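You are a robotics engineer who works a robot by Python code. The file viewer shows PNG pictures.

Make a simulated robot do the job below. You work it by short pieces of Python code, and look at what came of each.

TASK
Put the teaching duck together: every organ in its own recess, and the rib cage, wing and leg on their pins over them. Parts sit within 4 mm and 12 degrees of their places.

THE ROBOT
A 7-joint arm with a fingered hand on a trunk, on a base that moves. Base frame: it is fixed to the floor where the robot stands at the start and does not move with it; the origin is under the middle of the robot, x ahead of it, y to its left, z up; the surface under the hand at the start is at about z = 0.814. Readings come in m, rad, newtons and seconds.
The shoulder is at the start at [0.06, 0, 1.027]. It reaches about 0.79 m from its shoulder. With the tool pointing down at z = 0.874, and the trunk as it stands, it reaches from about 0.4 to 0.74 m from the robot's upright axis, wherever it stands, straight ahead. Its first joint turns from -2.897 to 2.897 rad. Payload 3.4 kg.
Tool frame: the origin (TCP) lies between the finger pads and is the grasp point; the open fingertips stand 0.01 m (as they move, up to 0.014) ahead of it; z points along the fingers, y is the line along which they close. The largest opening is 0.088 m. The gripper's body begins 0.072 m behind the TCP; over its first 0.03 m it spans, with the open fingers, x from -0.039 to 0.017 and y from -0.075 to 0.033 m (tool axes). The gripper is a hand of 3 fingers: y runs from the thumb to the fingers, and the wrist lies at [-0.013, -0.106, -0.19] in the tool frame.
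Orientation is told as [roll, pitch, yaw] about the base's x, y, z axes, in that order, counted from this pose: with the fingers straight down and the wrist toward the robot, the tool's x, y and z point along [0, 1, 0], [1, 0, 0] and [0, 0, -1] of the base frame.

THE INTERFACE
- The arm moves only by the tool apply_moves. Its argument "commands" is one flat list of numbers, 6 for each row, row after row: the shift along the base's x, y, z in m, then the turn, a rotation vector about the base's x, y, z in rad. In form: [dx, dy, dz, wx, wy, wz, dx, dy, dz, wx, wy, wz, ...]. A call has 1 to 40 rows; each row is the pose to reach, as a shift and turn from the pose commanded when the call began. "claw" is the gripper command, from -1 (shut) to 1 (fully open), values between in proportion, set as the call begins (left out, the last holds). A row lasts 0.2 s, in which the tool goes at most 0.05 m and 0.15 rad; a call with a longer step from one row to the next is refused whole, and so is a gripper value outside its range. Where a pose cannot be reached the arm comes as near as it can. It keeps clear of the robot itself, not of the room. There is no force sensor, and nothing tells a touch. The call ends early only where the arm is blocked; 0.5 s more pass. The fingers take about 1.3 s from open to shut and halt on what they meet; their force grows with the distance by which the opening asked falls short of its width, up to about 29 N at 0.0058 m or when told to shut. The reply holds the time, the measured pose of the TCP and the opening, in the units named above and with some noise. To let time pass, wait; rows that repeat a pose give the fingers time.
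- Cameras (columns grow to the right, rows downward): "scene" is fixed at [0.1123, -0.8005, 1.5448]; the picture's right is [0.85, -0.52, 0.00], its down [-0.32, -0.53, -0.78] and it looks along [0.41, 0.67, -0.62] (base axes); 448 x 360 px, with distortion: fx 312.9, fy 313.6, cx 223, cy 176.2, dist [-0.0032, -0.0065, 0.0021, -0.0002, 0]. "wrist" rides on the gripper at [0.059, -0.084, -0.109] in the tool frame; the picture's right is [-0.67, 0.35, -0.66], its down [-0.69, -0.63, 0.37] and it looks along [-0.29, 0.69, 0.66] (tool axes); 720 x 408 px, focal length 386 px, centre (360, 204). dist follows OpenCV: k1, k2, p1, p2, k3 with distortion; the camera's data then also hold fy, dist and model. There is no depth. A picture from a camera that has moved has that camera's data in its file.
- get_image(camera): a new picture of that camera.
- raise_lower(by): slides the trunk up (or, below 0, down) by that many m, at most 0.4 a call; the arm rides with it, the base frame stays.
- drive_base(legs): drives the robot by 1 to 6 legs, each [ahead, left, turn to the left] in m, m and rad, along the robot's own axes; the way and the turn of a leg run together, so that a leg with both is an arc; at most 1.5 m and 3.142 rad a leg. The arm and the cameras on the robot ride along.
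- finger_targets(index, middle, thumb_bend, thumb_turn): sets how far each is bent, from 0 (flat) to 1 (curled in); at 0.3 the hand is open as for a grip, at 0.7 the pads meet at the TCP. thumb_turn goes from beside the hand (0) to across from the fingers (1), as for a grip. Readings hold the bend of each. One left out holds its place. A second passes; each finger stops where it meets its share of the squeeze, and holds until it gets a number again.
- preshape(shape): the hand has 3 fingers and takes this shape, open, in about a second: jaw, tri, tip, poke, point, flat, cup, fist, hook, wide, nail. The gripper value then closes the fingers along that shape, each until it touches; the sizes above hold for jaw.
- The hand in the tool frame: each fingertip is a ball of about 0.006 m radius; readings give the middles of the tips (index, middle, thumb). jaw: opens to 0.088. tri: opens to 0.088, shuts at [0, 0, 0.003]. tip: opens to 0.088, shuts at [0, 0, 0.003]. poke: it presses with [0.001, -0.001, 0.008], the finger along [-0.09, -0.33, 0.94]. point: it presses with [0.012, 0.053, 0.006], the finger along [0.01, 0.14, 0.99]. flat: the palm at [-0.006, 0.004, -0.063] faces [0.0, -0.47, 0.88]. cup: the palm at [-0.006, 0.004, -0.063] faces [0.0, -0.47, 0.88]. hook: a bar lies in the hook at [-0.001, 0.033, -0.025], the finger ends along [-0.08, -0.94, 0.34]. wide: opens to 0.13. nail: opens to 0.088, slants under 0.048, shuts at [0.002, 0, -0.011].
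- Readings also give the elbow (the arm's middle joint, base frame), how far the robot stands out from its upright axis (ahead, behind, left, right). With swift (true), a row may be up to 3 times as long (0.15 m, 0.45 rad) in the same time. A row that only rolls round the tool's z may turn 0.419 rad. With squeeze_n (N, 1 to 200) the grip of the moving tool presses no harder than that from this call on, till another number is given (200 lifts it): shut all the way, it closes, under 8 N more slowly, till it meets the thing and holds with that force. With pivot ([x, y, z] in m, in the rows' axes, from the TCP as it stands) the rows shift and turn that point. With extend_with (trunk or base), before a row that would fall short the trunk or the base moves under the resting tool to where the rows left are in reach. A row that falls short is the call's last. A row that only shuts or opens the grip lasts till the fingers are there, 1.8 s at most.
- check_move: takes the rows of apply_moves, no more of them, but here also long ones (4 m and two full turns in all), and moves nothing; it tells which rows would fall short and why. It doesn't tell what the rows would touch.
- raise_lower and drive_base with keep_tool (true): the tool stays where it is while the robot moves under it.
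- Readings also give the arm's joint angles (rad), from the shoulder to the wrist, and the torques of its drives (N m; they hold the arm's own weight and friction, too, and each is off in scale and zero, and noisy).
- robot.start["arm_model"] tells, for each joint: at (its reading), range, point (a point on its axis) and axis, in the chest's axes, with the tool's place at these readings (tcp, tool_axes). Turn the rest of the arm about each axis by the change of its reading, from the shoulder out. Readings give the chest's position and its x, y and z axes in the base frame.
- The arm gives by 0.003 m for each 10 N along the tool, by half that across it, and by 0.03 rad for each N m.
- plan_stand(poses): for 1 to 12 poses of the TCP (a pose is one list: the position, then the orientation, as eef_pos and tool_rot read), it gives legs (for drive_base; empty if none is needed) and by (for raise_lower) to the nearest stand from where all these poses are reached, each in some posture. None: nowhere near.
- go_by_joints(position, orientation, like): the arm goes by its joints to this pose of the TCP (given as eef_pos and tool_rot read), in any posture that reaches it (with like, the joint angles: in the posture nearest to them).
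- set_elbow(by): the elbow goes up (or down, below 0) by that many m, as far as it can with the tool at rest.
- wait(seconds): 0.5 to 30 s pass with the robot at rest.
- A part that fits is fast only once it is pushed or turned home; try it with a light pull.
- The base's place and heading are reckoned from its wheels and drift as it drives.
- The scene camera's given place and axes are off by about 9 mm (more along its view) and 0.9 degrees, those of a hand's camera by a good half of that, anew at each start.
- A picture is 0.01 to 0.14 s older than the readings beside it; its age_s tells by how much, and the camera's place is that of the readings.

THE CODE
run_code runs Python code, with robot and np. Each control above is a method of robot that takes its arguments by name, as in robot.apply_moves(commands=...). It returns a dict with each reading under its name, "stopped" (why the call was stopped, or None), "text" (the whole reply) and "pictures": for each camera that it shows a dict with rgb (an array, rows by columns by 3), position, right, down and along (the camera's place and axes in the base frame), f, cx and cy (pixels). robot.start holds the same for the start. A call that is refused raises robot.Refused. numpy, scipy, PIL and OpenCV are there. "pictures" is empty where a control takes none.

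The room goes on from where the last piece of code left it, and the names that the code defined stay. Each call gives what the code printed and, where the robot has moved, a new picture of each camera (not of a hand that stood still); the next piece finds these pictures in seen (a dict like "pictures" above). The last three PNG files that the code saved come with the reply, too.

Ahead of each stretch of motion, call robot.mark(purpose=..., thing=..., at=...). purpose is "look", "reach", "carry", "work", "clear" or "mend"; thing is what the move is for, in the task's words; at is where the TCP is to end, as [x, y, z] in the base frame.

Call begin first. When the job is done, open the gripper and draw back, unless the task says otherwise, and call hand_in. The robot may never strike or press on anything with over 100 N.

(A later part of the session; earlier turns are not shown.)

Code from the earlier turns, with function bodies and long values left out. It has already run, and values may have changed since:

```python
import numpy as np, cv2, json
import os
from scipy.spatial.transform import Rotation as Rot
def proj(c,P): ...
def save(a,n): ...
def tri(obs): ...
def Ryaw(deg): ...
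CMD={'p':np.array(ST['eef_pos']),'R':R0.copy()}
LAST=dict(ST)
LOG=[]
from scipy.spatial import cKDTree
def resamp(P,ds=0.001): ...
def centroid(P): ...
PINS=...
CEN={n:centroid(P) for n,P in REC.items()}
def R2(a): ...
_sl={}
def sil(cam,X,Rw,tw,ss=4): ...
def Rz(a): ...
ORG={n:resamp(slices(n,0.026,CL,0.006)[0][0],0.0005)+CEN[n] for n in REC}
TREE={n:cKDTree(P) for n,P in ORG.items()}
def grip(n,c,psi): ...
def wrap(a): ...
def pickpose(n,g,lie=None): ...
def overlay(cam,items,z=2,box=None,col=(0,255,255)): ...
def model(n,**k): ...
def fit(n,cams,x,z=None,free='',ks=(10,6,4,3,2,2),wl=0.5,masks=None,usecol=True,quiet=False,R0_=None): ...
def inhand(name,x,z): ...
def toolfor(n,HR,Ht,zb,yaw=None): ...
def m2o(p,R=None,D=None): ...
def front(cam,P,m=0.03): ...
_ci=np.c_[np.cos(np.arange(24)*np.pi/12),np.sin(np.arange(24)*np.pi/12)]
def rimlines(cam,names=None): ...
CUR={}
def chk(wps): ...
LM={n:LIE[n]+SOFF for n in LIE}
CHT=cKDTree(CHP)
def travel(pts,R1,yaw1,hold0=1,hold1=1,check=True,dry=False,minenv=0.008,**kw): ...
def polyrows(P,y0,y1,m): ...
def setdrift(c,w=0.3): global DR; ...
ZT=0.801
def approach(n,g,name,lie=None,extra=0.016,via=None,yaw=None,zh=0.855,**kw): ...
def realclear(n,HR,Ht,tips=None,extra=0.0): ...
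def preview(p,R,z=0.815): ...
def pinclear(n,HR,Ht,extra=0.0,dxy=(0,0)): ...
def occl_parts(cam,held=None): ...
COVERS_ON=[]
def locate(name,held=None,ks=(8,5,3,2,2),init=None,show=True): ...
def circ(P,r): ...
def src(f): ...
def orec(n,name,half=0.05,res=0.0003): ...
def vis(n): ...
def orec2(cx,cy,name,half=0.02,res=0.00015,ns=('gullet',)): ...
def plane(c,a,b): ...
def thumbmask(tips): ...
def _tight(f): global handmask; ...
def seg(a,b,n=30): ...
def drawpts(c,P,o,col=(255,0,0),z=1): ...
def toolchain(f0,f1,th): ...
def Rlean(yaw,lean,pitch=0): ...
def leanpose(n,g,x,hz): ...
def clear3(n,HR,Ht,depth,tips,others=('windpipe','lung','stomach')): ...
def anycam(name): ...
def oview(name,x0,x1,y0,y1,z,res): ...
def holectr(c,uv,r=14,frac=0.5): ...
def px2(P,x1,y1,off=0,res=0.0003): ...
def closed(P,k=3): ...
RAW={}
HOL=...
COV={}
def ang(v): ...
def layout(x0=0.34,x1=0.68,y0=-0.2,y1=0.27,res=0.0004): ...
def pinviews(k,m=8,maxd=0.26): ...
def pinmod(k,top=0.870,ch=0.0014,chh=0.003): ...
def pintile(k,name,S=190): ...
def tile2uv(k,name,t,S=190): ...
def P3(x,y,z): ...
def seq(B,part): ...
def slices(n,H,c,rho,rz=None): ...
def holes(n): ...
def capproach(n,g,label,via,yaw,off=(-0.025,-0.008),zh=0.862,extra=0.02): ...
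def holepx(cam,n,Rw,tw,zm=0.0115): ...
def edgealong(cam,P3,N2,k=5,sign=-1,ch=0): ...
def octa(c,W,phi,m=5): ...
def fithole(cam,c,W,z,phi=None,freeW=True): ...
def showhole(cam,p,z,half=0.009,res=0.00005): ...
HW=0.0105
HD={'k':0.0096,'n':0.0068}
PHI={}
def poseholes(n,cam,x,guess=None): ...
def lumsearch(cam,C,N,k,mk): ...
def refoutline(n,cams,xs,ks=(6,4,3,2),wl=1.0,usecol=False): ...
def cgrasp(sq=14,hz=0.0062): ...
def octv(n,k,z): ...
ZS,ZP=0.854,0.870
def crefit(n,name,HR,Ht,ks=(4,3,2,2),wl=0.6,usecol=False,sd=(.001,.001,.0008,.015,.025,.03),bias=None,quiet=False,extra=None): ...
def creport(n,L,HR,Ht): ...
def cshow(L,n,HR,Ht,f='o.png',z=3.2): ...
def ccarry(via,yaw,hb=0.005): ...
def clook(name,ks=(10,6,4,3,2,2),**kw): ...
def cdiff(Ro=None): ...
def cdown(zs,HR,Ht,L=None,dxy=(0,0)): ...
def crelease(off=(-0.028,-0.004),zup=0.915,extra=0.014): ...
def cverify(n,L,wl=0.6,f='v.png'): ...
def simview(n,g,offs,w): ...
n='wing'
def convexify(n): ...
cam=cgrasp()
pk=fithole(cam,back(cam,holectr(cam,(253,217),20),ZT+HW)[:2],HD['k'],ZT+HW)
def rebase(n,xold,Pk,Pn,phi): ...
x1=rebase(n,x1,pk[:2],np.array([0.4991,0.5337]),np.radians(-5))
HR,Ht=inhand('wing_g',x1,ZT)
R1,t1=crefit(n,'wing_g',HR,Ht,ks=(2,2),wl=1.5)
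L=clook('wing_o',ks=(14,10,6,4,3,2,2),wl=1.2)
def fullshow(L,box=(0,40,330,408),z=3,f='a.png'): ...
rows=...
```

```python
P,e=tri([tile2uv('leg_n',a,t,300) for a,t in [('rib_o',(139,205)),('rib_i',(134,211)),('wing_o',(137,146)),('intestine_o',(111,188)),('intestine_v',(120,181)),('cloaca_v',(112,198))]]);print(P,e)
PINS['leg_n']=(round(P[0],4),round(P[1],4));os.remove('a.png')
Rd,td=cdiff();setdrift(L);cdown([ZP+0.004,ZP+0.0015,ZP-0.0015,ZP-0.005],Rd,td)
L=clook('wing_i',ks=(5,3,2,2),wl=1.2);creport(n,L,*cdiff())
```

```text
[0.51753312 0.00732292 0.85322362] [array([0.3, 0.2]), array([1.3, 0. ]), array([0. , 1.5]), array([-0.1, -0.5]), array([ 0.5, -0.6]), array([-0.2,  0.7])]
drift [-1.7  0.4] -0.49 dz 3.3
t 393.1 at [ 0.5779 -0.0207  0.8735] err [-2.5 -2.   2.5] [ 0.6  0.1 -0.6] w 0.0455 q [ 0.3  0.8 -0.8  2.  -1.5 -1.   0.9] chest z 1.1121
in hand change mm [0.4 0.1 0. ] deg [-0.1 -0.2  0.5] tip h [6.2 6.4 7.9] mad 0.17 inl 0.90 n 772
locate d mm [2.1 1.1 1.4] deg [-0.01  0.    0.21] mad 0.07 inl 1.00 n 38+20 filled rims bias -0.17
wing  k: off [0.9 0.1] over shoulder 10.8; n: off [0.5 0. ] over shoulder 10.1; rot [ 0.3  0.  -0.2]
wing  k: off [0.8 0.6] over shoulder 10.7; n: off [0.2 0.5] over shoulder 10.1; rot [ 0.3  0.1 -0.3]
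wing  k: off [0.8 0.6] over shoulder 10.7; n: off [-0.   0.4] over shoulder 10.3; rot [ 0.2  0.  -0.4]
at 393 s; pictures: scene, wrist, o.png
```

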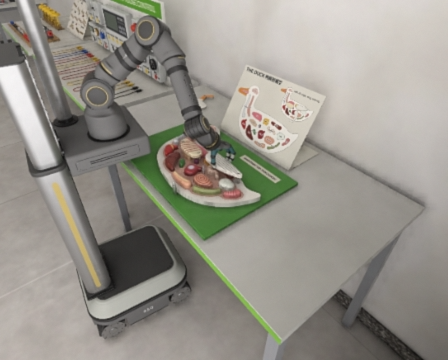

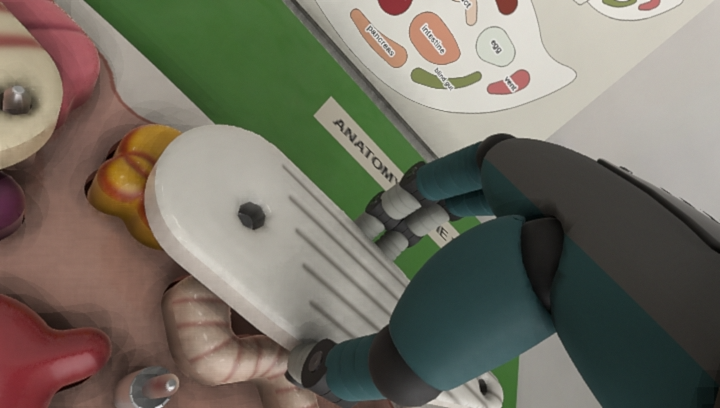

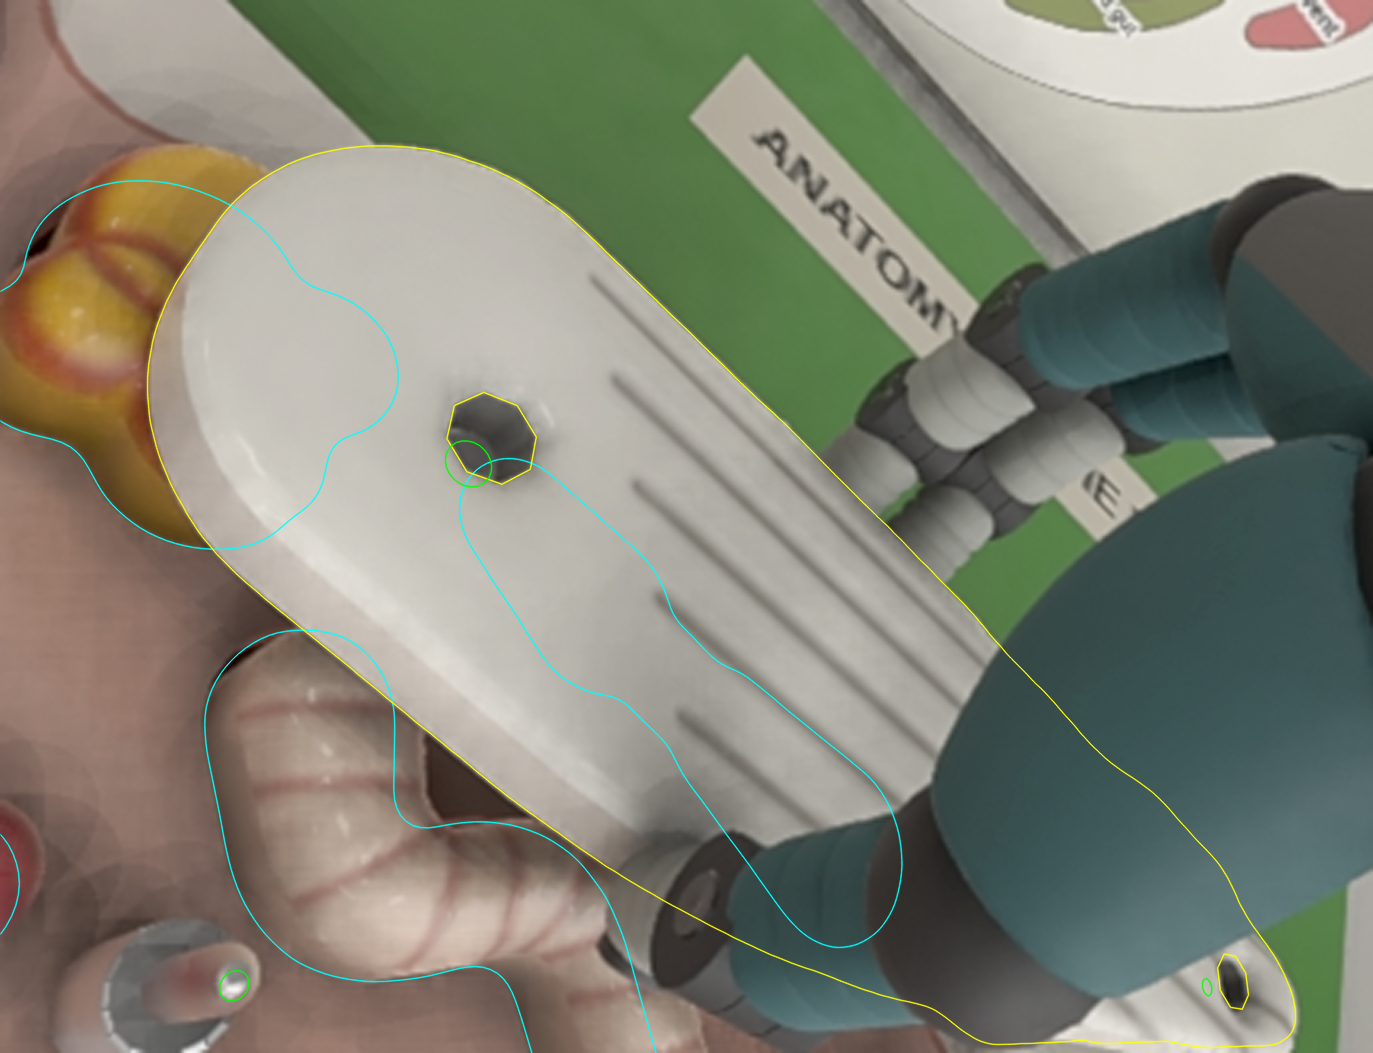

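```python
Rm_=Rot.from_matrix([Rd,cdiff()[0]]).mean().as_matrix();tm=(td+cdiff()[1])/2
cdown([ZP-0.008,ZP-0.012,ZS+0.0005,ZS-0.0015],Rm_,tm,dxy=(0.0002,0))
L=clook('wing_p',ks=(5,3,2,2),wl=1.2);creport(n,L,*cdiff());print(LAST['joint torques'],LOG[-2]['joint torques'])
```

```text
t 394.3 at [ 0.5783 -0.0212  0.8616] err [-1.7 -2.2  2.7] [ 0.4  0.1 -0.2] w 0.0452 q [ 0.3  0.8 -0.7  2.  -1.5 -1.   0.9] chest z 1.1122
in hand change mm [ 0.3  0.1 -0.4] deg [-0.4  0.4  0.4] tip h [5.6 5.8 7.7] mad 0.17 inl 0.89 n 765
locate d mm [2.  1.1 1.7] deg [-0.   -0.01  0.18] mad 0.13 inl 1.00 n 35+18 filled rims bias 0.08
wing  k: off [ 0.5 -0.4] over shoulder -0.7; n: off [ 1.  -0.3] over shoulder -0.4; rot [-0.1  0.   0.3]
wing  k: off [0.8 0.5] over shoulder -0.0; n: off [0.3 0.4] over shoulder -0.5; rot [ 0.3 -0.2 -0.2]
wing  k: off [0.8 0.5] over shoulder -0.1; n: off [0.  0.3] over shoulder -0.3; rot [ 0.1 -0.3 -0.4]
[0.12, -7.28, -3.2, -2.48, 0.07, 0.16, 0.01] [0.19, -8.69, -3.36, -3.99, 0.46, -0.36, 0.1]
at 394 s; pictures: scene, wrist, o.png
```

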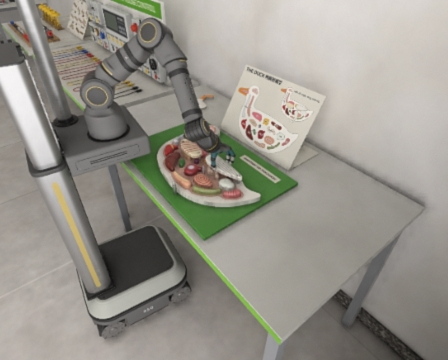

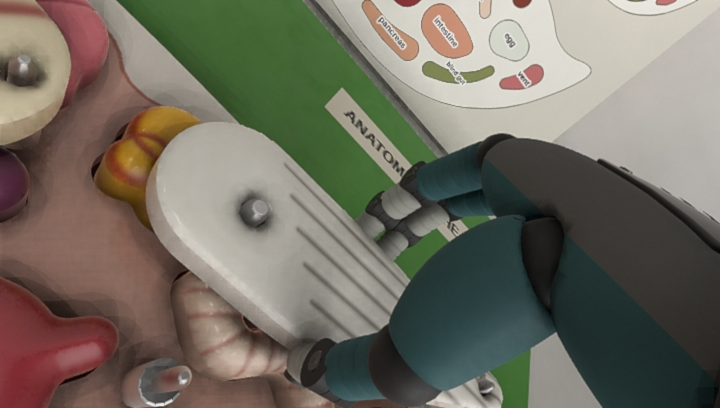

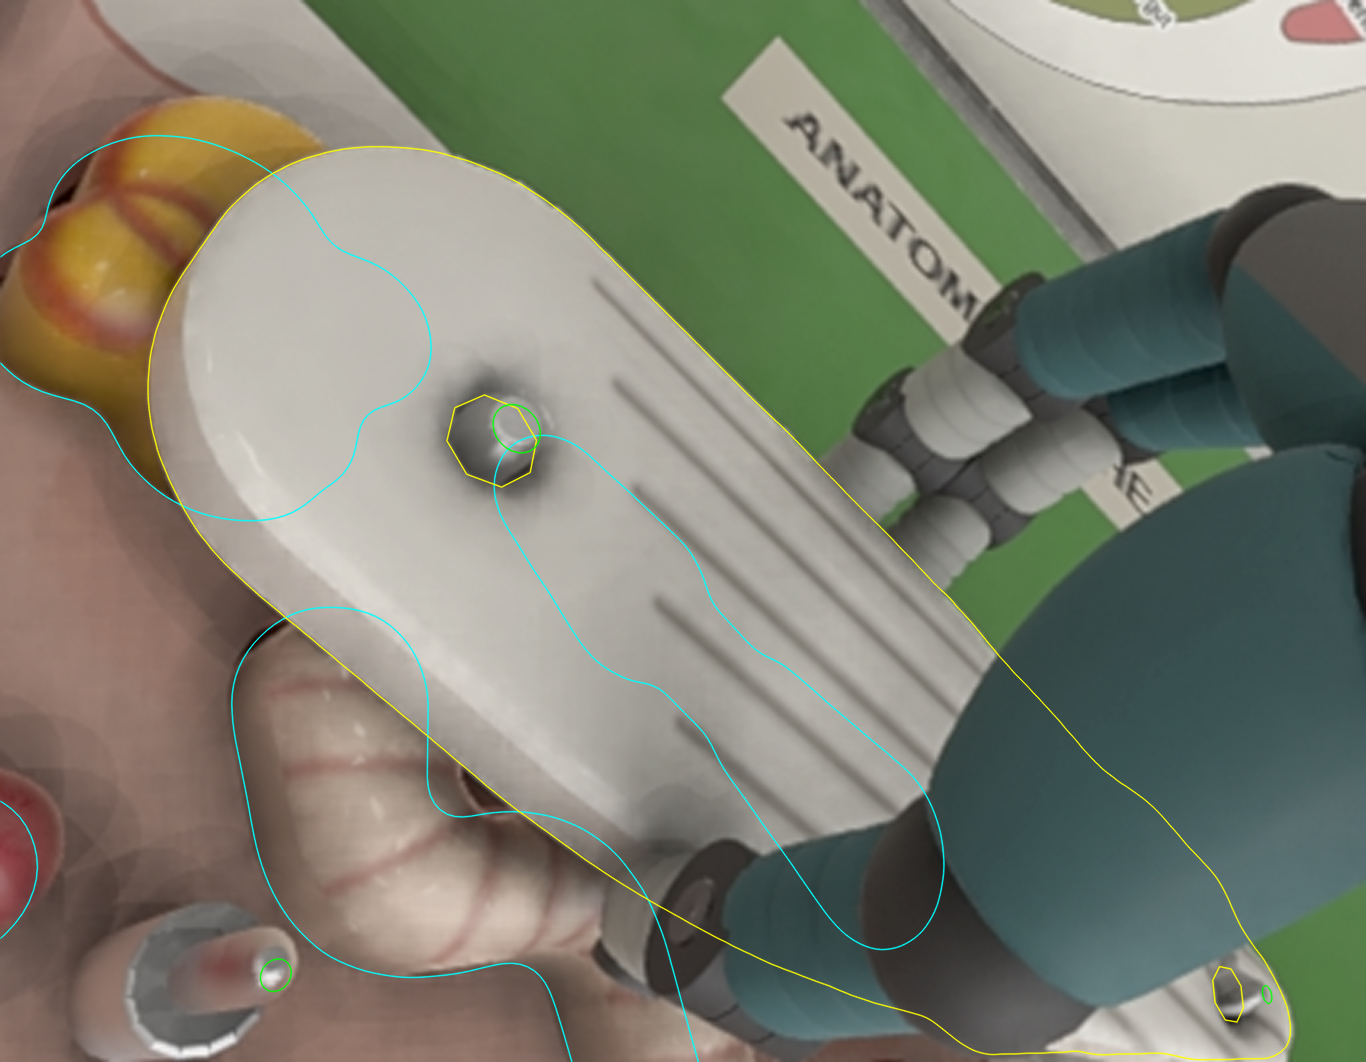

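```python
os.remove('o.png');L=crelease(off=(0.008,0.006),extra=0.012)
rows=[pintile('leg_k',v,240) for v in ['caeca_i','caeca_o','caeca_v','pancreas_i','pancreas_o','pancreas_v','b_up','kidney_i']]
save(np.vstack([np.hstack(rows[:4]),np.hstack(rows[4:])]),'a.png')
```

```text
t 395.5 at [ 0.5769 -0.0213  0.8608] err [-3.1 -2.3  1.9] [ 0.3  0.4 -0.4] w 0.064 q [ 0.3  0.8 -0.7  2.  -1.5 -1.   0.9] chest z 1.112
t 396.9 at [ 0.5824 -0.0128  0.9169] err [-2.6 -2.5  1.9] [ 0.3  0.3 -0.4] w 0.0643 q [ 0.2  0.6 -0.8  2.  -1.7 -1.   1. ] chest z 1.1121
locate d mm [2.5 0.2 1.4] deg [-0.01  0.    0.39] mad 0.05 inl 0.99 n 80+9 filled rims bias -0.45
in hand change mm [-0.8 -0.4 -2.1] deg [-0.4  0.4  0.1] tip h [58.2 58.  59.8] mad 0.19 inl 0.93 n 603
wing  k: off [ 0.2 -0.3] over shoulder 2.3; n: off [-0.  -0.4] over shoulder 1.4; rot [ 0.5 -0.4 -0.1]
at 397 s; pictures: scene, wrist, v.png, a.png
```

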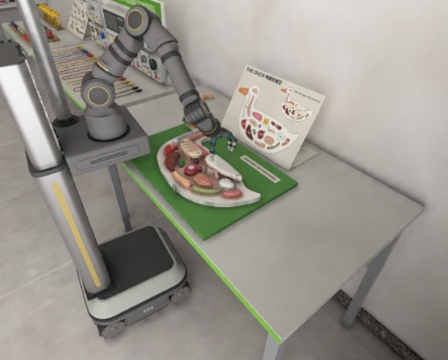

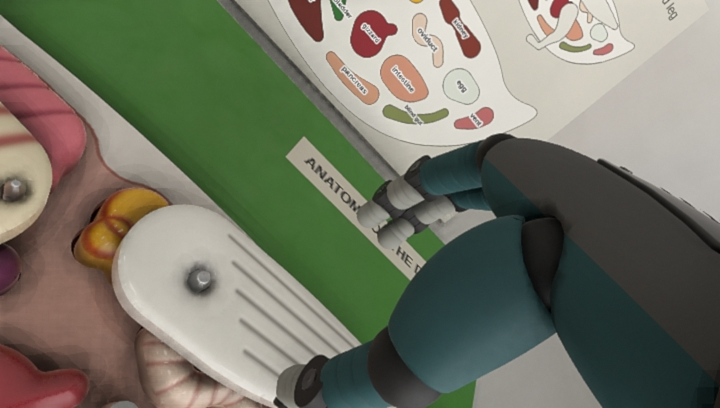

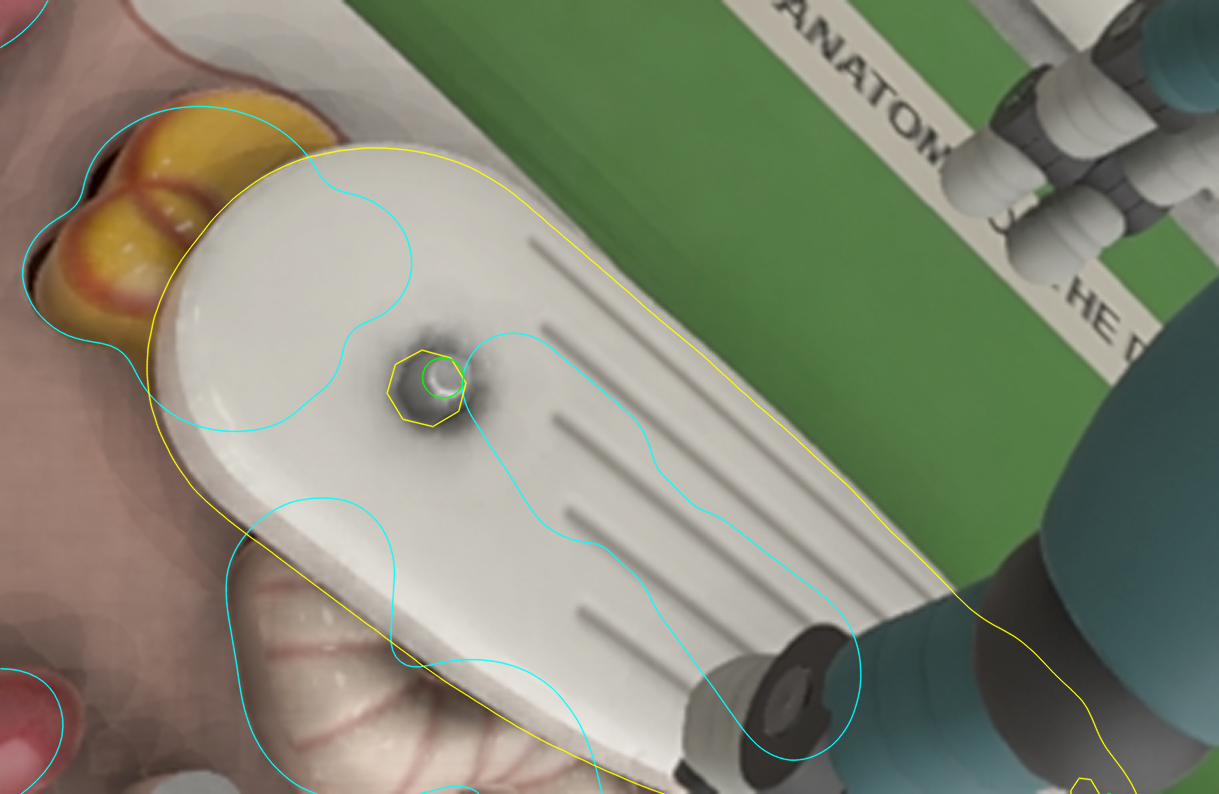

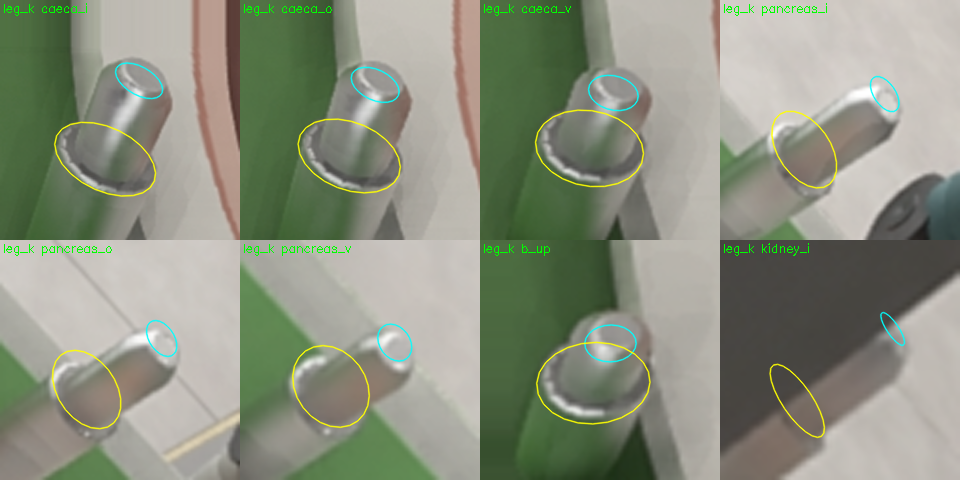

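```python
P,e=tri([tile2uv('leg_k',a,t,240) for a,t in [('caeca_i',(106,157)),('caeca_v',(110,146)),('pancreas_i',(80,156)),('pancreas_o',(83,155)),('pancreas_v',(88,152)),('b_up',(113,140))]]);print(P,e)
P2,e=tri([tile2uv('leg_k',a,t,240) for a,t in [('caeca_i',(141,77)),('caeca_v',(135,89)),('pancreas_i',(164,101)),('pancreas_o',(162,106)),('pancreas_v',(153,107)),('b_up',(131,98))]]);print(P2,e)
PINS['leg_k']=tuple(np.round((P[:2]+P2[:2])/2,4));print(PINS['leg_k'],np.linalg.norm(np.array(PINS['leg_k'])-PINS['leg_n']))
c_='leg';k,n_=HOL[c_]['k'],HOL[c_]['n'];K_,N_=np.array(PINS[c_+'_k']),np.array(PINS[c_+'_n']);th=ang(n_-k)-ang(N_-K_)
COV[c_]=(RAW[c_]-(k+n_)/2)@R2(-th).T+(K_+N_)/2;CEN[c_]=centroid(COV[c_]);LM[c_]=np.r_[(k+n_)/2+R2(th)@(CEN[c_]-(K_+N_)/2),th];ORG[c_]=resamp(COV[c_],0.0005);TREE[c_]=cKDTree(ORG[c_]);_sl.clear()
cm=CEN['leg'];out=[]
for a in range(96,140,3):
    psi=np.radians(a);v=np.array([-np.sin(psi),np.cos(psi)])
    for o in (-.012,-.008,-.004,0,.004,.008,.012):
        g=grip('leg',cm+v*(0.001+o),psi);an=g['ang'];q=max(abs(an[2]),abs(an[:2].mean()),np.abs(an[:2]).max()*0.6);g.update(q=q,off=o,a=a,score=q/10+abs(o)/0.008+abs(g['t'][0]-g['t'][1])/0.003);out.append(g)
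out.sort(key=lambda g:g['score'])
for g in out[:12]:print(g['a'],'o%.0f w%.0f'%(g['off']*1e3,g['w']*1e3),np.round(g['ang']),np.round(g['t']*1e3,1),'com in tool',np.round(R2(-g['psi']+np.pi/2)@(cm-g['c'])*1e3,1))
g=out[0];simview('leg',g,[(0,0,0.85),(-0.02,-0.01,0.86),(0,-0.03,0.87),(0,0,0.811)],0.06);os.remove('v.png');LEGS=out
```

```text
[ 0.3899843  -0.02095406  0.85296222] [array([-0. ,  1.6]), array([0.2, 0.4]), array([0.6, 0. ]), array([0.5, 0.2]), array([0.4, 0.1]), array([0.4, 0.1])]
[ 0.39011796 -0.02080256  0.86958693] [array([-0.4,  1. ]), array([0.1, 0. ]), array([ 0.2, -0.2]), array([-0. , -0.4]), array([0.5, 0.5]), array([0.4, 0.1])]
(np.float64(0.3901), np.float64(-0.0209)) 0.13048371545905638
129 o0 w42 [-9. 10.  9.] [ 26.8  27.4 -27.1] com in tool [ 1. 16.]
126 o0 w42 [-6. 12.  9.] [ 26.2  27.7 -26.9] com in tool [ 1.  15.8]
132 o0 w43 [-11.   3.  14.] [ 27.5  27.1 -27.3] com in tool [ 1.  16.3]
132 o-4 w43 [-2.  7.  9.] [ 27.3  28.  -27.7] com in tool [-3.  16.7]
123 o0 w42 [ 1. 13.  9.] [ 25.6  28.  -26.8] com in tool [ 1.  15.6]
135 o0 w43 [-18.   0.  14.] [ 28.2  26.9 -27.5] com in tool [ 1.  16.5]
135 o-4 w44 [-9.  5. 13.] [ 28.   27.7 -27.8] com in tool [-3.  17.2]
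129 o-4 w43 [0. 9. 9.] [ 26.8  28.2 -27.5] com in tool [-3.  16.3]
126 o4 w41 [-20.   7.  15.] [ 26.6  26.5 -26.5] com in tool [ 5.  15.4]
126 o-4 w43 [ 3. 16.  9.] [ 26.3  28.6 -27.5] com in tool [-3.  15.9]
132 o-8 w44 [3. 7. 8.] [ 27.5  28.7 -28.1] com in tool [-7. 17.]
123 o4 w41 [-18.  14.  14.] [ 25.9  26.8 -26.3] com in tool [ 5.  15.3]
at 397 s; pictures: a.png
```

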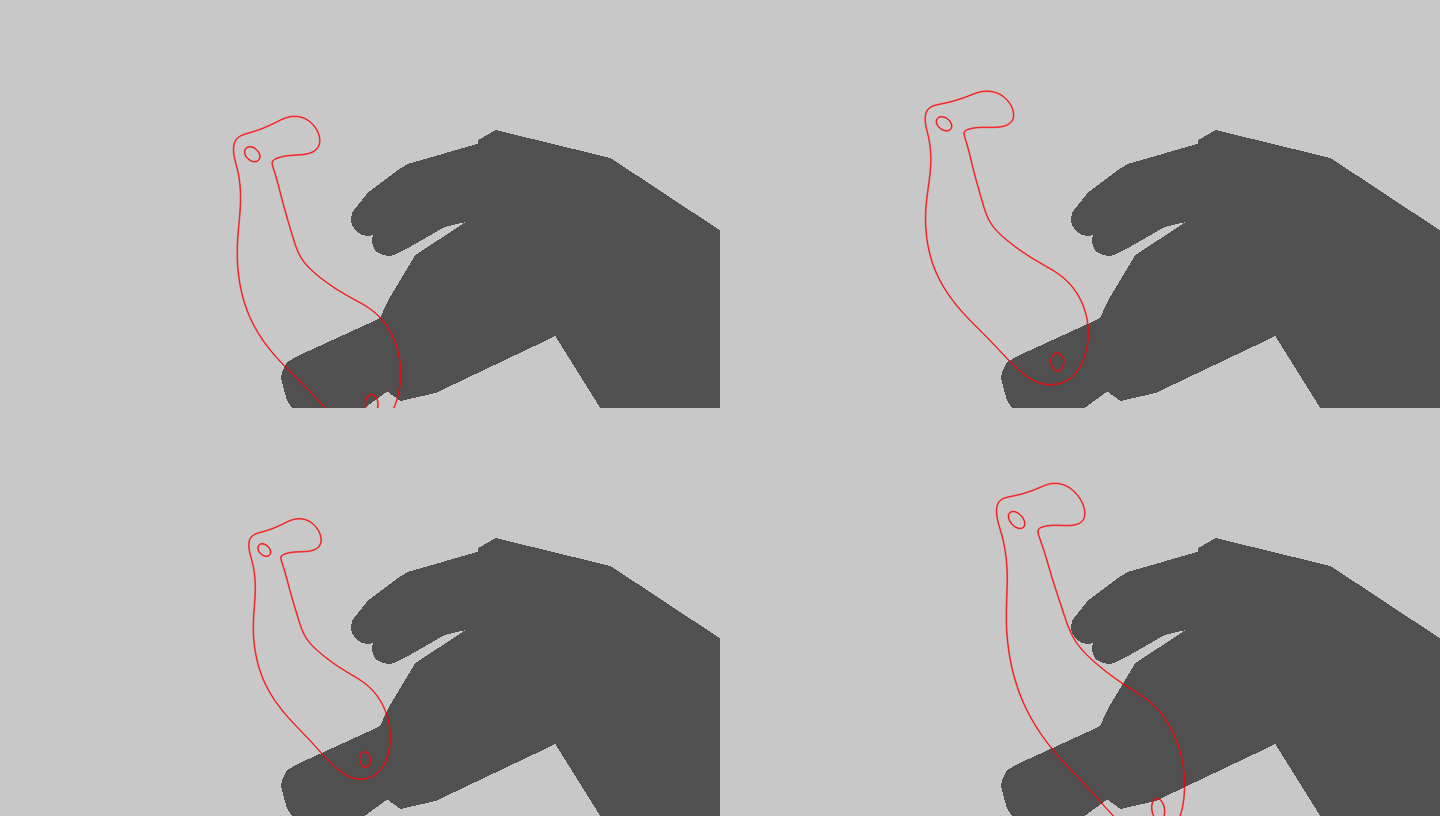

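```python
n='leg';g=[c for c in LEGS if c['a']==129 and c['off']==-.004][0];DR=np.array([-0.0018,0.002,-0.002])
V0=[P3(0.66,0.20,0.918),P3(0.735,0.42,0.908)];VIA=[P3(0.715,0.44,0.918),P3(0.635,0.24,0.922),P3(0.55,0.06,0.922)]
p,yw=pickpose(n,g,LM[n]);print(p,wrap(yw));up=P3(*p,0.91);q=P3(*g['c'],0.92)
way=polyrows([CMD['p']]+V0+[up],6,wrap(yw),8)+[(P3(*p,0.81),Ryaw(yw)),(up,Ryaw(yw))]+polyrows([up]+VIA+[q],wrap(yw),129,16)+[(P3(*g['c'],0.861),Ryaw(129))]
t=chk(way);print(t[:300])
if t.startswith('every'):
    cam=capproach(n,g,'leg',V0,-14,off=(-0.038,-0.02),zh=0.868,extra=0.022)
    x=CUR['x'];Rw,tw=Rz(x[2]),np.r_[x[:2],ZT];print(holepx(cam,n,Rw,tw,HW));save(overlay(cam,[sil(cam,model(n),Rw,tw)[0]],3,(140,30,420,390)),'a.png')
```

```text
[0.79553156 0.57623165] -13.626613627493185
every row is in reach
fingertips at the last pose, as now bent (base frame): [[0.439, 0.007, 0.86], [0.45, 0.015, 0.86], [0.491, -0.051, 0.861]]
rows 17 env 66 yaw 7>-13
t 401.2 at [0.7661 0.5416 0.8702] err [-2.  -0.9  2.2] [ 0.5  0.2 -0.3] w 0.0643 q [-0.8  1.  -0.3  1.3 -0.6  0.5  1.4] chest z 1.1102
{'k': array([194.66675247,  89.873455  ]), 'n': array([304.00790781, 315.857445  ])}
at 401 s; pictures: scene, wrist, a.png
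```

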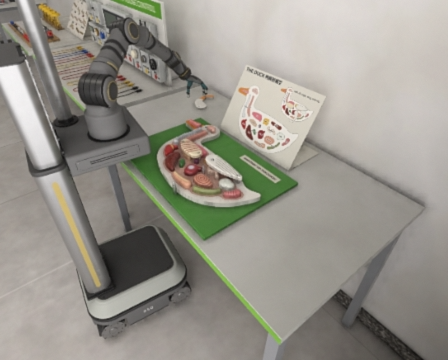

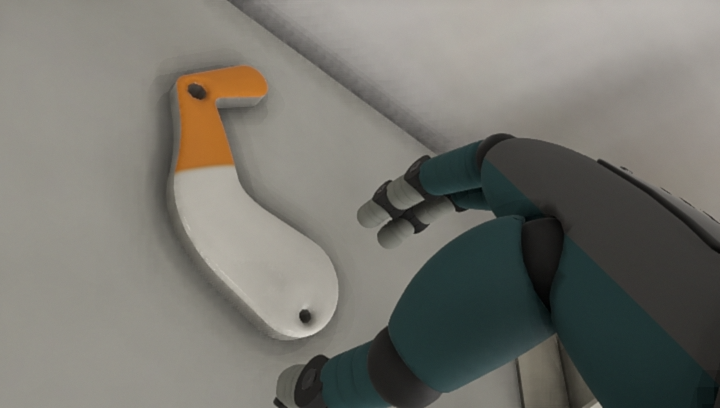

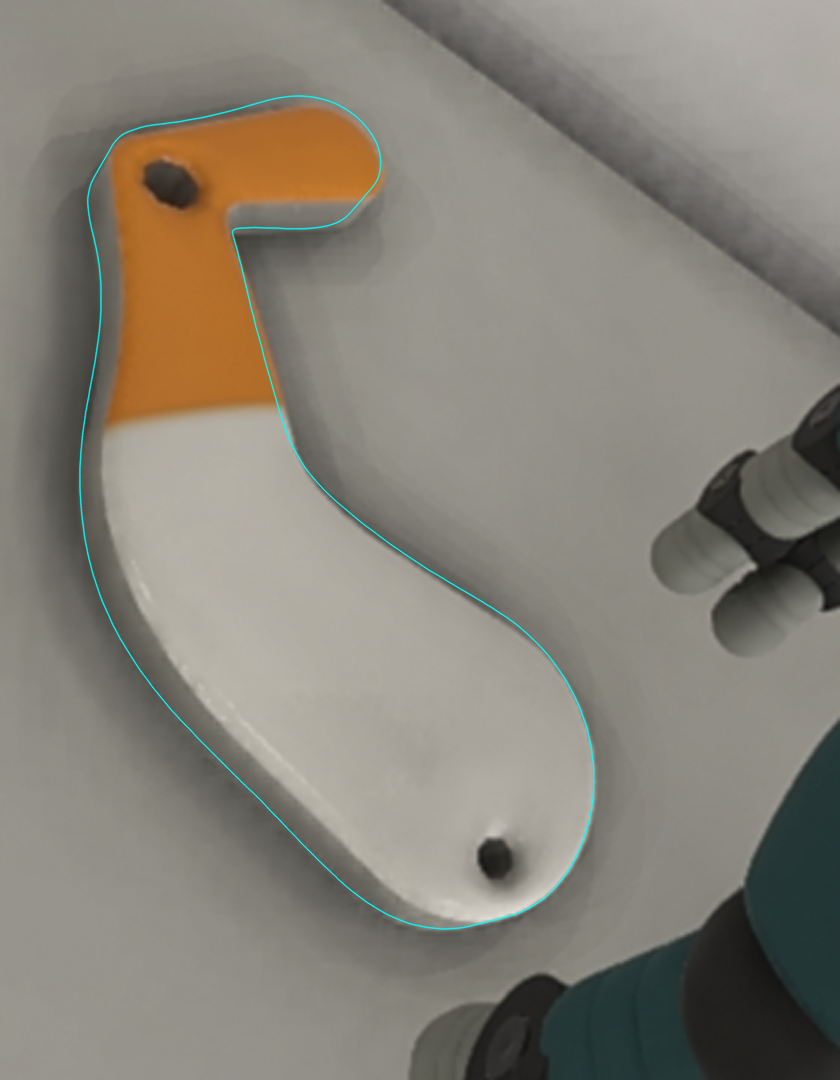

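```python
x=poseholes(n,cam,CUR['x'],guess={'k':(197,91),'n':(305,316)});CUR['x']=x;print(PHI[n])
refoutline(n,[cam],[x],ks=(5,3,2,2),wl=1.5)
Rw,tw=Rz(x[2]),np.r_[x[:2],ZT];save(overlay(cam,[sil(cam,model(n),Rw,tw)[0],(proj(cam,model(n)[2]@Rw.T+tw),(255,255,0))],3.5,(150,50,360,360)),'a.png')
for a_ in (125,127,129,131,133):
    g=dict(grip(n,CUR['g']['c'],np.radians(a_)),a=a_);print(a_,round(g['w']*1e3,1),np.round(g['ang']),np.round(g['t']*1e3,1))
```

```text
spacing 130.0 vs 130.5 W [np.float64(9.1), np.float64(6.5)] moved [ 0.2 -0.7] -0.2
{'k': np.float64(2.9022052932398457), 'n': np.float64(2.888253626175698)}
125 40.1 [ 4. 15. 10.] [ 24.6  27.5 -26. ]
127 40.0 [ 1. 13.  8.] [ 24.9  27.2 -26. ]
129 40.0 [-2. 11. 11.] [ 25.2  26.8 -26. ]
131 40.0 [-5.  8.  9.] [ 25.6  26.5 -26. ]
133 40.1 [-8.  6.  7.] [ 26.   26.1 -26. ]
at 401 s; pictures: b.png, a.png
```

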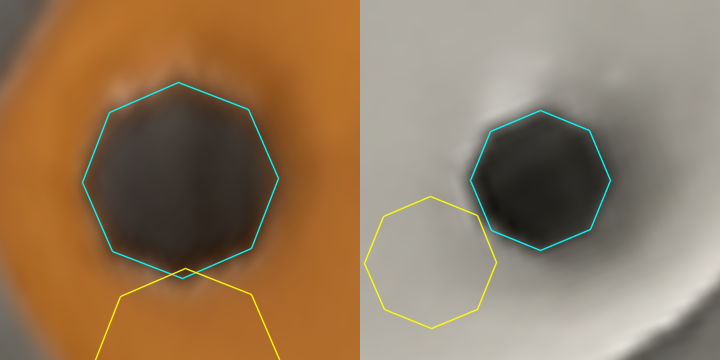

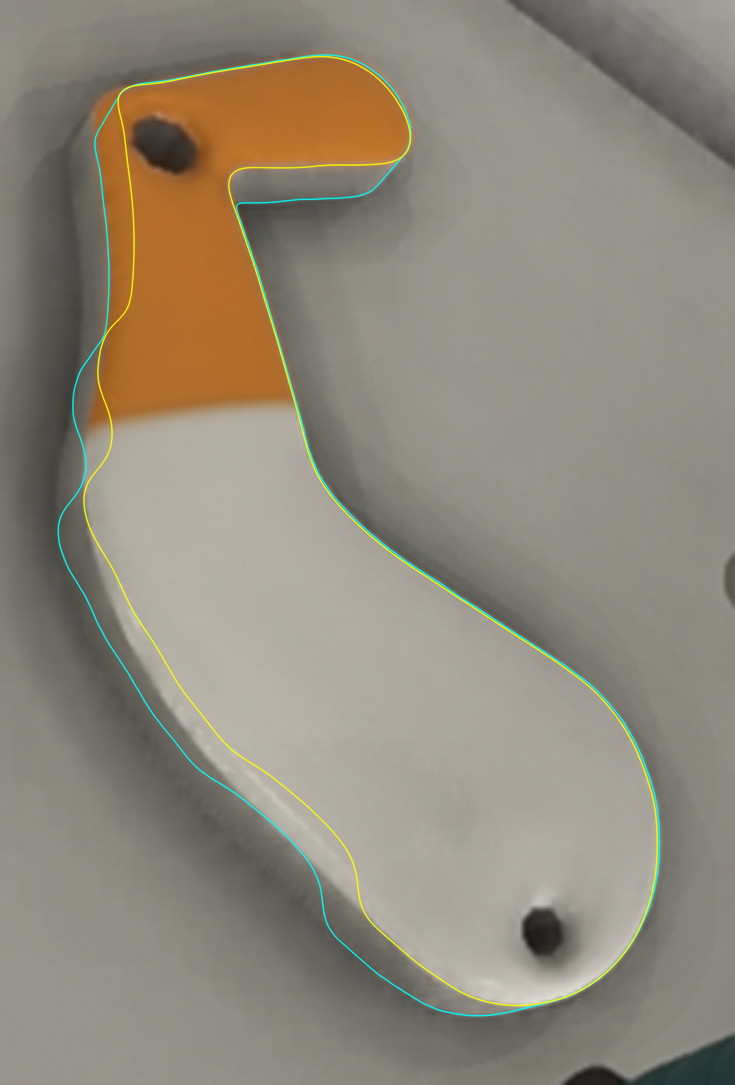

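```python
k,n_=HOL[n]['k'],HOL[n]['n'];K_,N_=np.array(PINS[n+'_k']),np.array(PINS[n+'_n']);th=ang(n_-k)-ang(N_-K_);COV[n]=(RAW[n]-(k+n_)/2)@R2(-th).T+(K_+N_)/2;_sl.clear()
_model0=model
def capmodel(n,**k):
    X=_model0(n,**k);return [X[2],X[2],X[2]*[1,1,1]]+X[3:]
_sil0=sil
def capsil(cam,X,Rw,tw,ss=4):
    X=X[2:];z0=X[0][0,2];Y=[x-[0,0,z0] for x in X];Y=[Y[0],Y[0],Y[0]+[0,0,1e-5]]+Y[1:]
    C,N,XS=_sil0(cam,Y,Rw,tw+Rw@[0,0,z0],ss);return C,N,XS+[0,0,z0]
sil=capsil
try: refoutline(n,[cam],[x],ks=(4,3,2,2),wl=1.5)
finally: sil=_sil0
save(overlay(cam,[sil(cam,model(n),Rw,tw)[0],(proj(cam,model(n)[2]@Rw.T+tw),(255,255,0))],3.5,(150,50,360,360)),'a.png');os.remove('b.png')
for a_ in (125,127,129,131,133):
    g=dict(grip(n,CUR['g']['c'],np.radians(a_)),a=a_);print(a_,round(g['w']*1e3,1),np.round(g['ang']),np.round(g['t']*1e3,1))
```

```text
125 43.1 [ 7. 13.  7.] [ 26.   29.  -27.5]
127 43.0 [ 4. 12.  9.] [ 26.4  28.7 -27.5]
129 43.0 [ 1. 14. 11.] [ 26.7  28.3 -27.5]
131 43.1 [-2. 12. 13.] [ 27.1  28.  -27.5]
133 43.2 [-10.   9.  14.] [ 27.5  27.7 -27.6]
at 401 s; pictures: a.png
```

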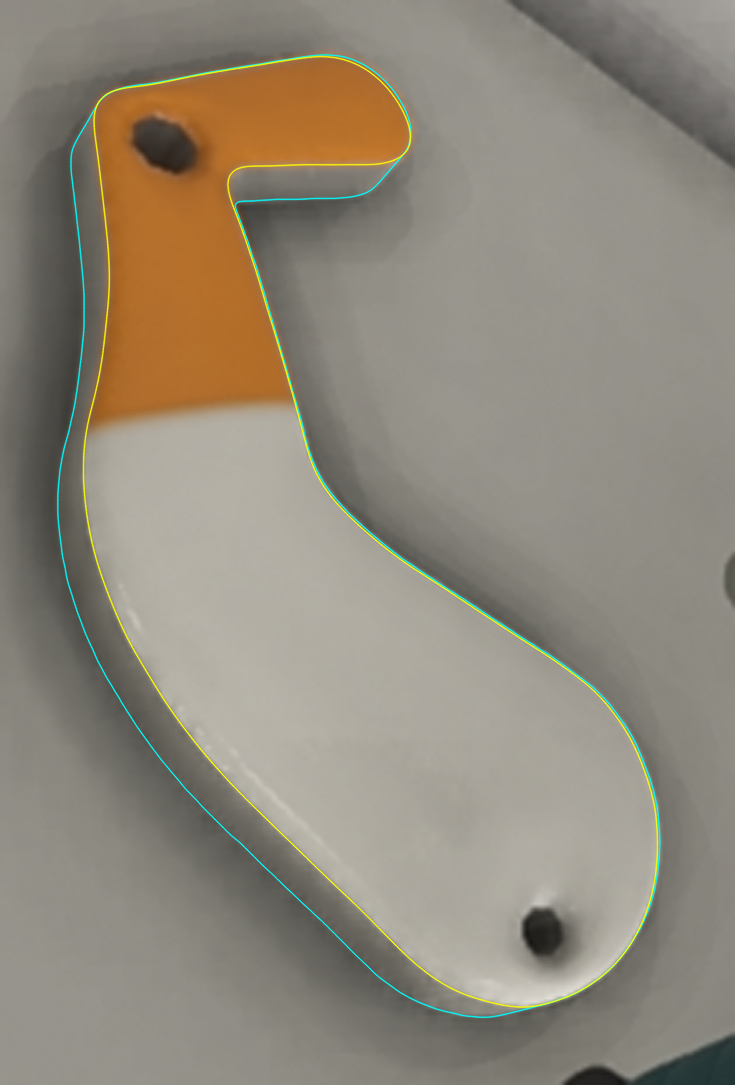

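```python
g=dict(grip(n,CUR['g']['c'],np.radians(130)),a=130);CUR['g']=g
cam=cgrasp();cam['mask']=cv2.dilate(thumbmask(LAST['fingertips']),np.ones((5,5),np.uint8))
sil=capsil
try: x1,z,s=fit(n,[cam],CUR['x'],ks=(12,8,5,3,2),wl=1.5,usecol=False)
finally: sil=_sil0
print(np.round((x1-CUR['x'])*[1e3,1e3,57.3],2),LAST['fingertips']);Rw,tw=Rz(x1[2]),np.r_[x1[:2],ZT]
save(overlay(cam,[sil(cam,model(n),Rw,tw)[0],(proj(cam,model(n)[2]@Rw.T+tw),(255,255,0))]+[proj(cam,octv(n,k,HW)@Rw.T+tw) for k in 'kn'],3,(240,50,500,408)),'a.png')
```

```text
t 402.8 at [0.7961 0.5728 0.81  ] err [-1.  -2.3  1.4] [ 0.3  0.2 -0.6] w 0.0643 q [-0.8  1.3 -0.2  0.9 -0.5  0.6  1.4] chest z 1.1102
t 404.4 at [0.796 0.573 0.81 ] err [-1.1 -2.1  1.4] [ 0.3  0.2 -0.6] w 0.0385 q [-0.8  1.3 -0.2  0.9 -0.5  0.6  1.4] chest z 1.1102
leg xy [0.8127 0.5733] th -142.3 z 0.8010 {'H': 13.0, 'c': 0.0, 'rho': 2.5} mad 0.20 inl 0.98 n 686
[-0.37  0.1   0.42] [[0.0048, 0.0233, 0.0024], [-0.0088, 0.0266, 0.0032], [-0.0003, -0.0269, 0.0017]]
at 404 s; pictures: scene, wrist, a.png
```

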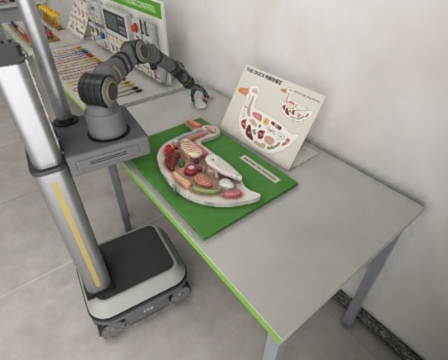

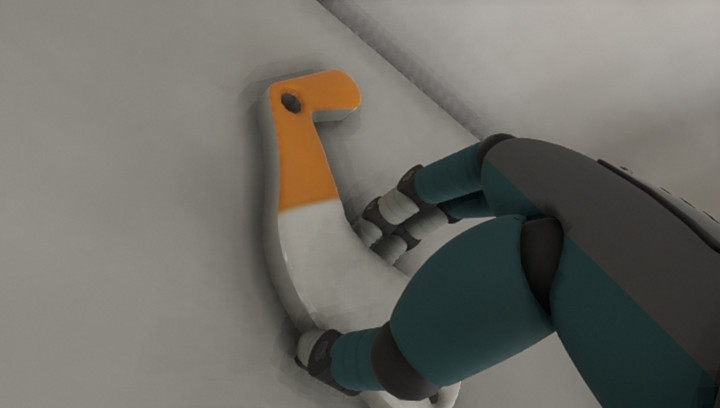

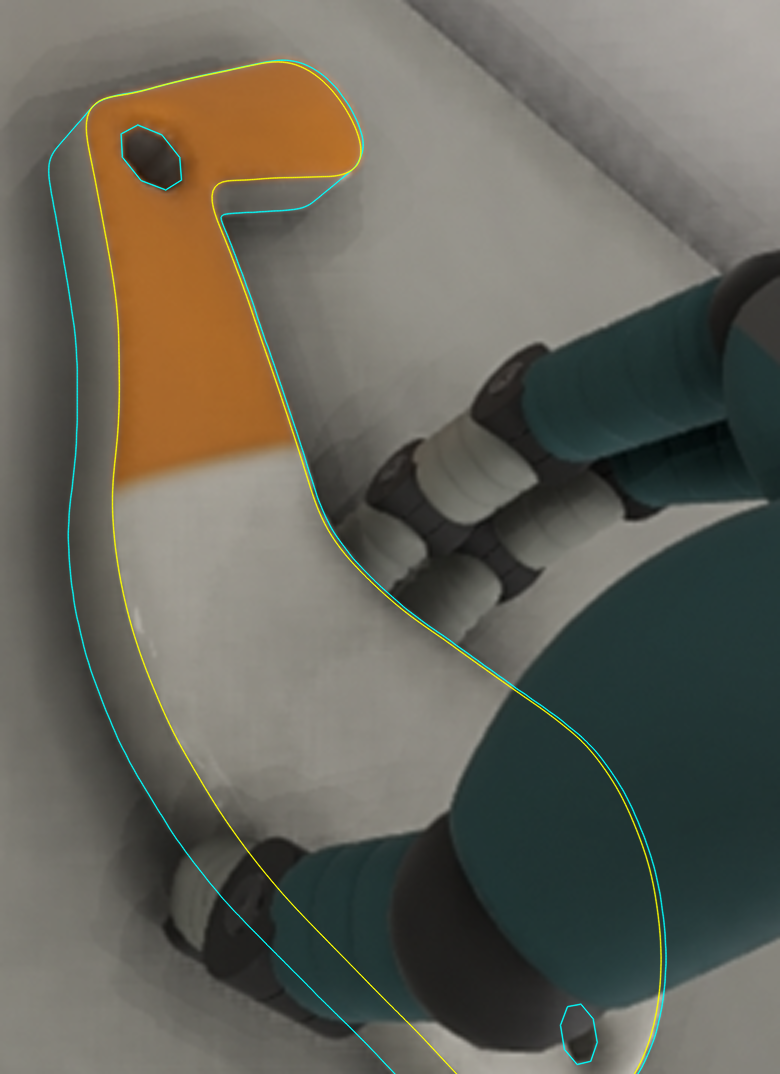

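```python
_crefit0=crefit
def crefit(*a,**k):
    global sil
    if CAP[0]: sil=capsil
    try: return _crefit0(*a,**k)
    finally: sil=_sil0
CAP=[True]
HR,Ht=inhand('leg_g',x1,ZT);print(Ht);R1,t1=crefit(n,'leg_g',HR,Ht,ks=(2,2),wl=1.2);CUR.update(HR=HR,Ht=Ht,xg=x1,g0=(R1,t1));os.remove('a.png');DR=np.array([-0.0018,0.0003,-0.006])
pp,Rp=m2o(*toolfor(n,HR,Ht,ZP+0.005));p0=CMD['p'].copy();d=VIA[0]-p0;d[2]=0;d/=np.linalg.norm(d)
rows=travel([p0+[0,0,0.04],np.r_[(p0+d*0.035)[:2],0.895]]+VIA+[np.r_[pp[:2],0.915],pp+[0,0,0.012],pp],Rp,130,hold0=1,hold1=2,dry=True);X=model(n)[0][::4]@HR.T+Ht
W=[X@b.T+a for a,b in rows];dpl=min(np.hypot(np.maximum(w[:,0]-0.385,0),np.maximum(np.abs(w[:,1]-0.2915)-0.135,0)).min() for w in W);dch=min(CHT.query(w)[0].min() for w in W);print('plate %.3f chart %.3f'%(dpl,dch))
if dpl>0.04 and dch>0.03:
    ccarry(VIA,130);L=clook('leg_o',ks=(14,10,6,4,3,2,2),wl=1.2,ks_=None) if False else clook('leg_o',ks=(14,10,6,4,3,2,2),wl=1.2);creport(n,L,*cdiff())
```

```text
[0.003491   0.01644687 0.009233  ]
in hand change mm [-0.1 -0.   0.1] deg [ 0.   0.2 -0.1] tip h [6.9 6.1 7.8] mad 0.14 inl 0.98 n 726
rows 23 env 113 yaw -12>129
plate 0.080 chart 0.081
rows 23 env 114 yaw -12>129
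t 410.3 at [ 0.4697 -0.0195  0.884 ] err [-1.8 -1.1  1.7] [-0.3  0.  -0.6] w 0.0365 q [ 1.7  1.3  1.2  1.6 -0.9  1.8 -2.5] chest z 1.1129
in hand change mm [-0.7 -0.6  1.1] deg [ 0.9 -2.3 -0.5] tip h [7.4 7.  8.4] mad 0.22 inl 0.98 n 712
locate d mm [2.7 0.1 1.5] deg [-0.01  0.    0.01] mad 0.15 inl 0.94 n 78+26 filled rims bias 0.09
leg  k: off [1.3 0.6] over shoulder 21.7; n: off [ 1.6 -0.8] over shoulder 21.5; rot [-0.3  0.  -0.6]
leg  k: off [ 2.6 -0.1] over shoulder 17.4; n: off [ 2.5 -0.3] over shoulder 22.7; rot [ 0.5 -2.3 -0.1]
leg  k: off [2.5 0. ] over shoulder 17.2; n: off [ 2.5 -0.5] over shoulder 23.1; rot [ 0.6 -2.5 -0.2]
at 410 s; pictures: scene, wrist, o.png
```

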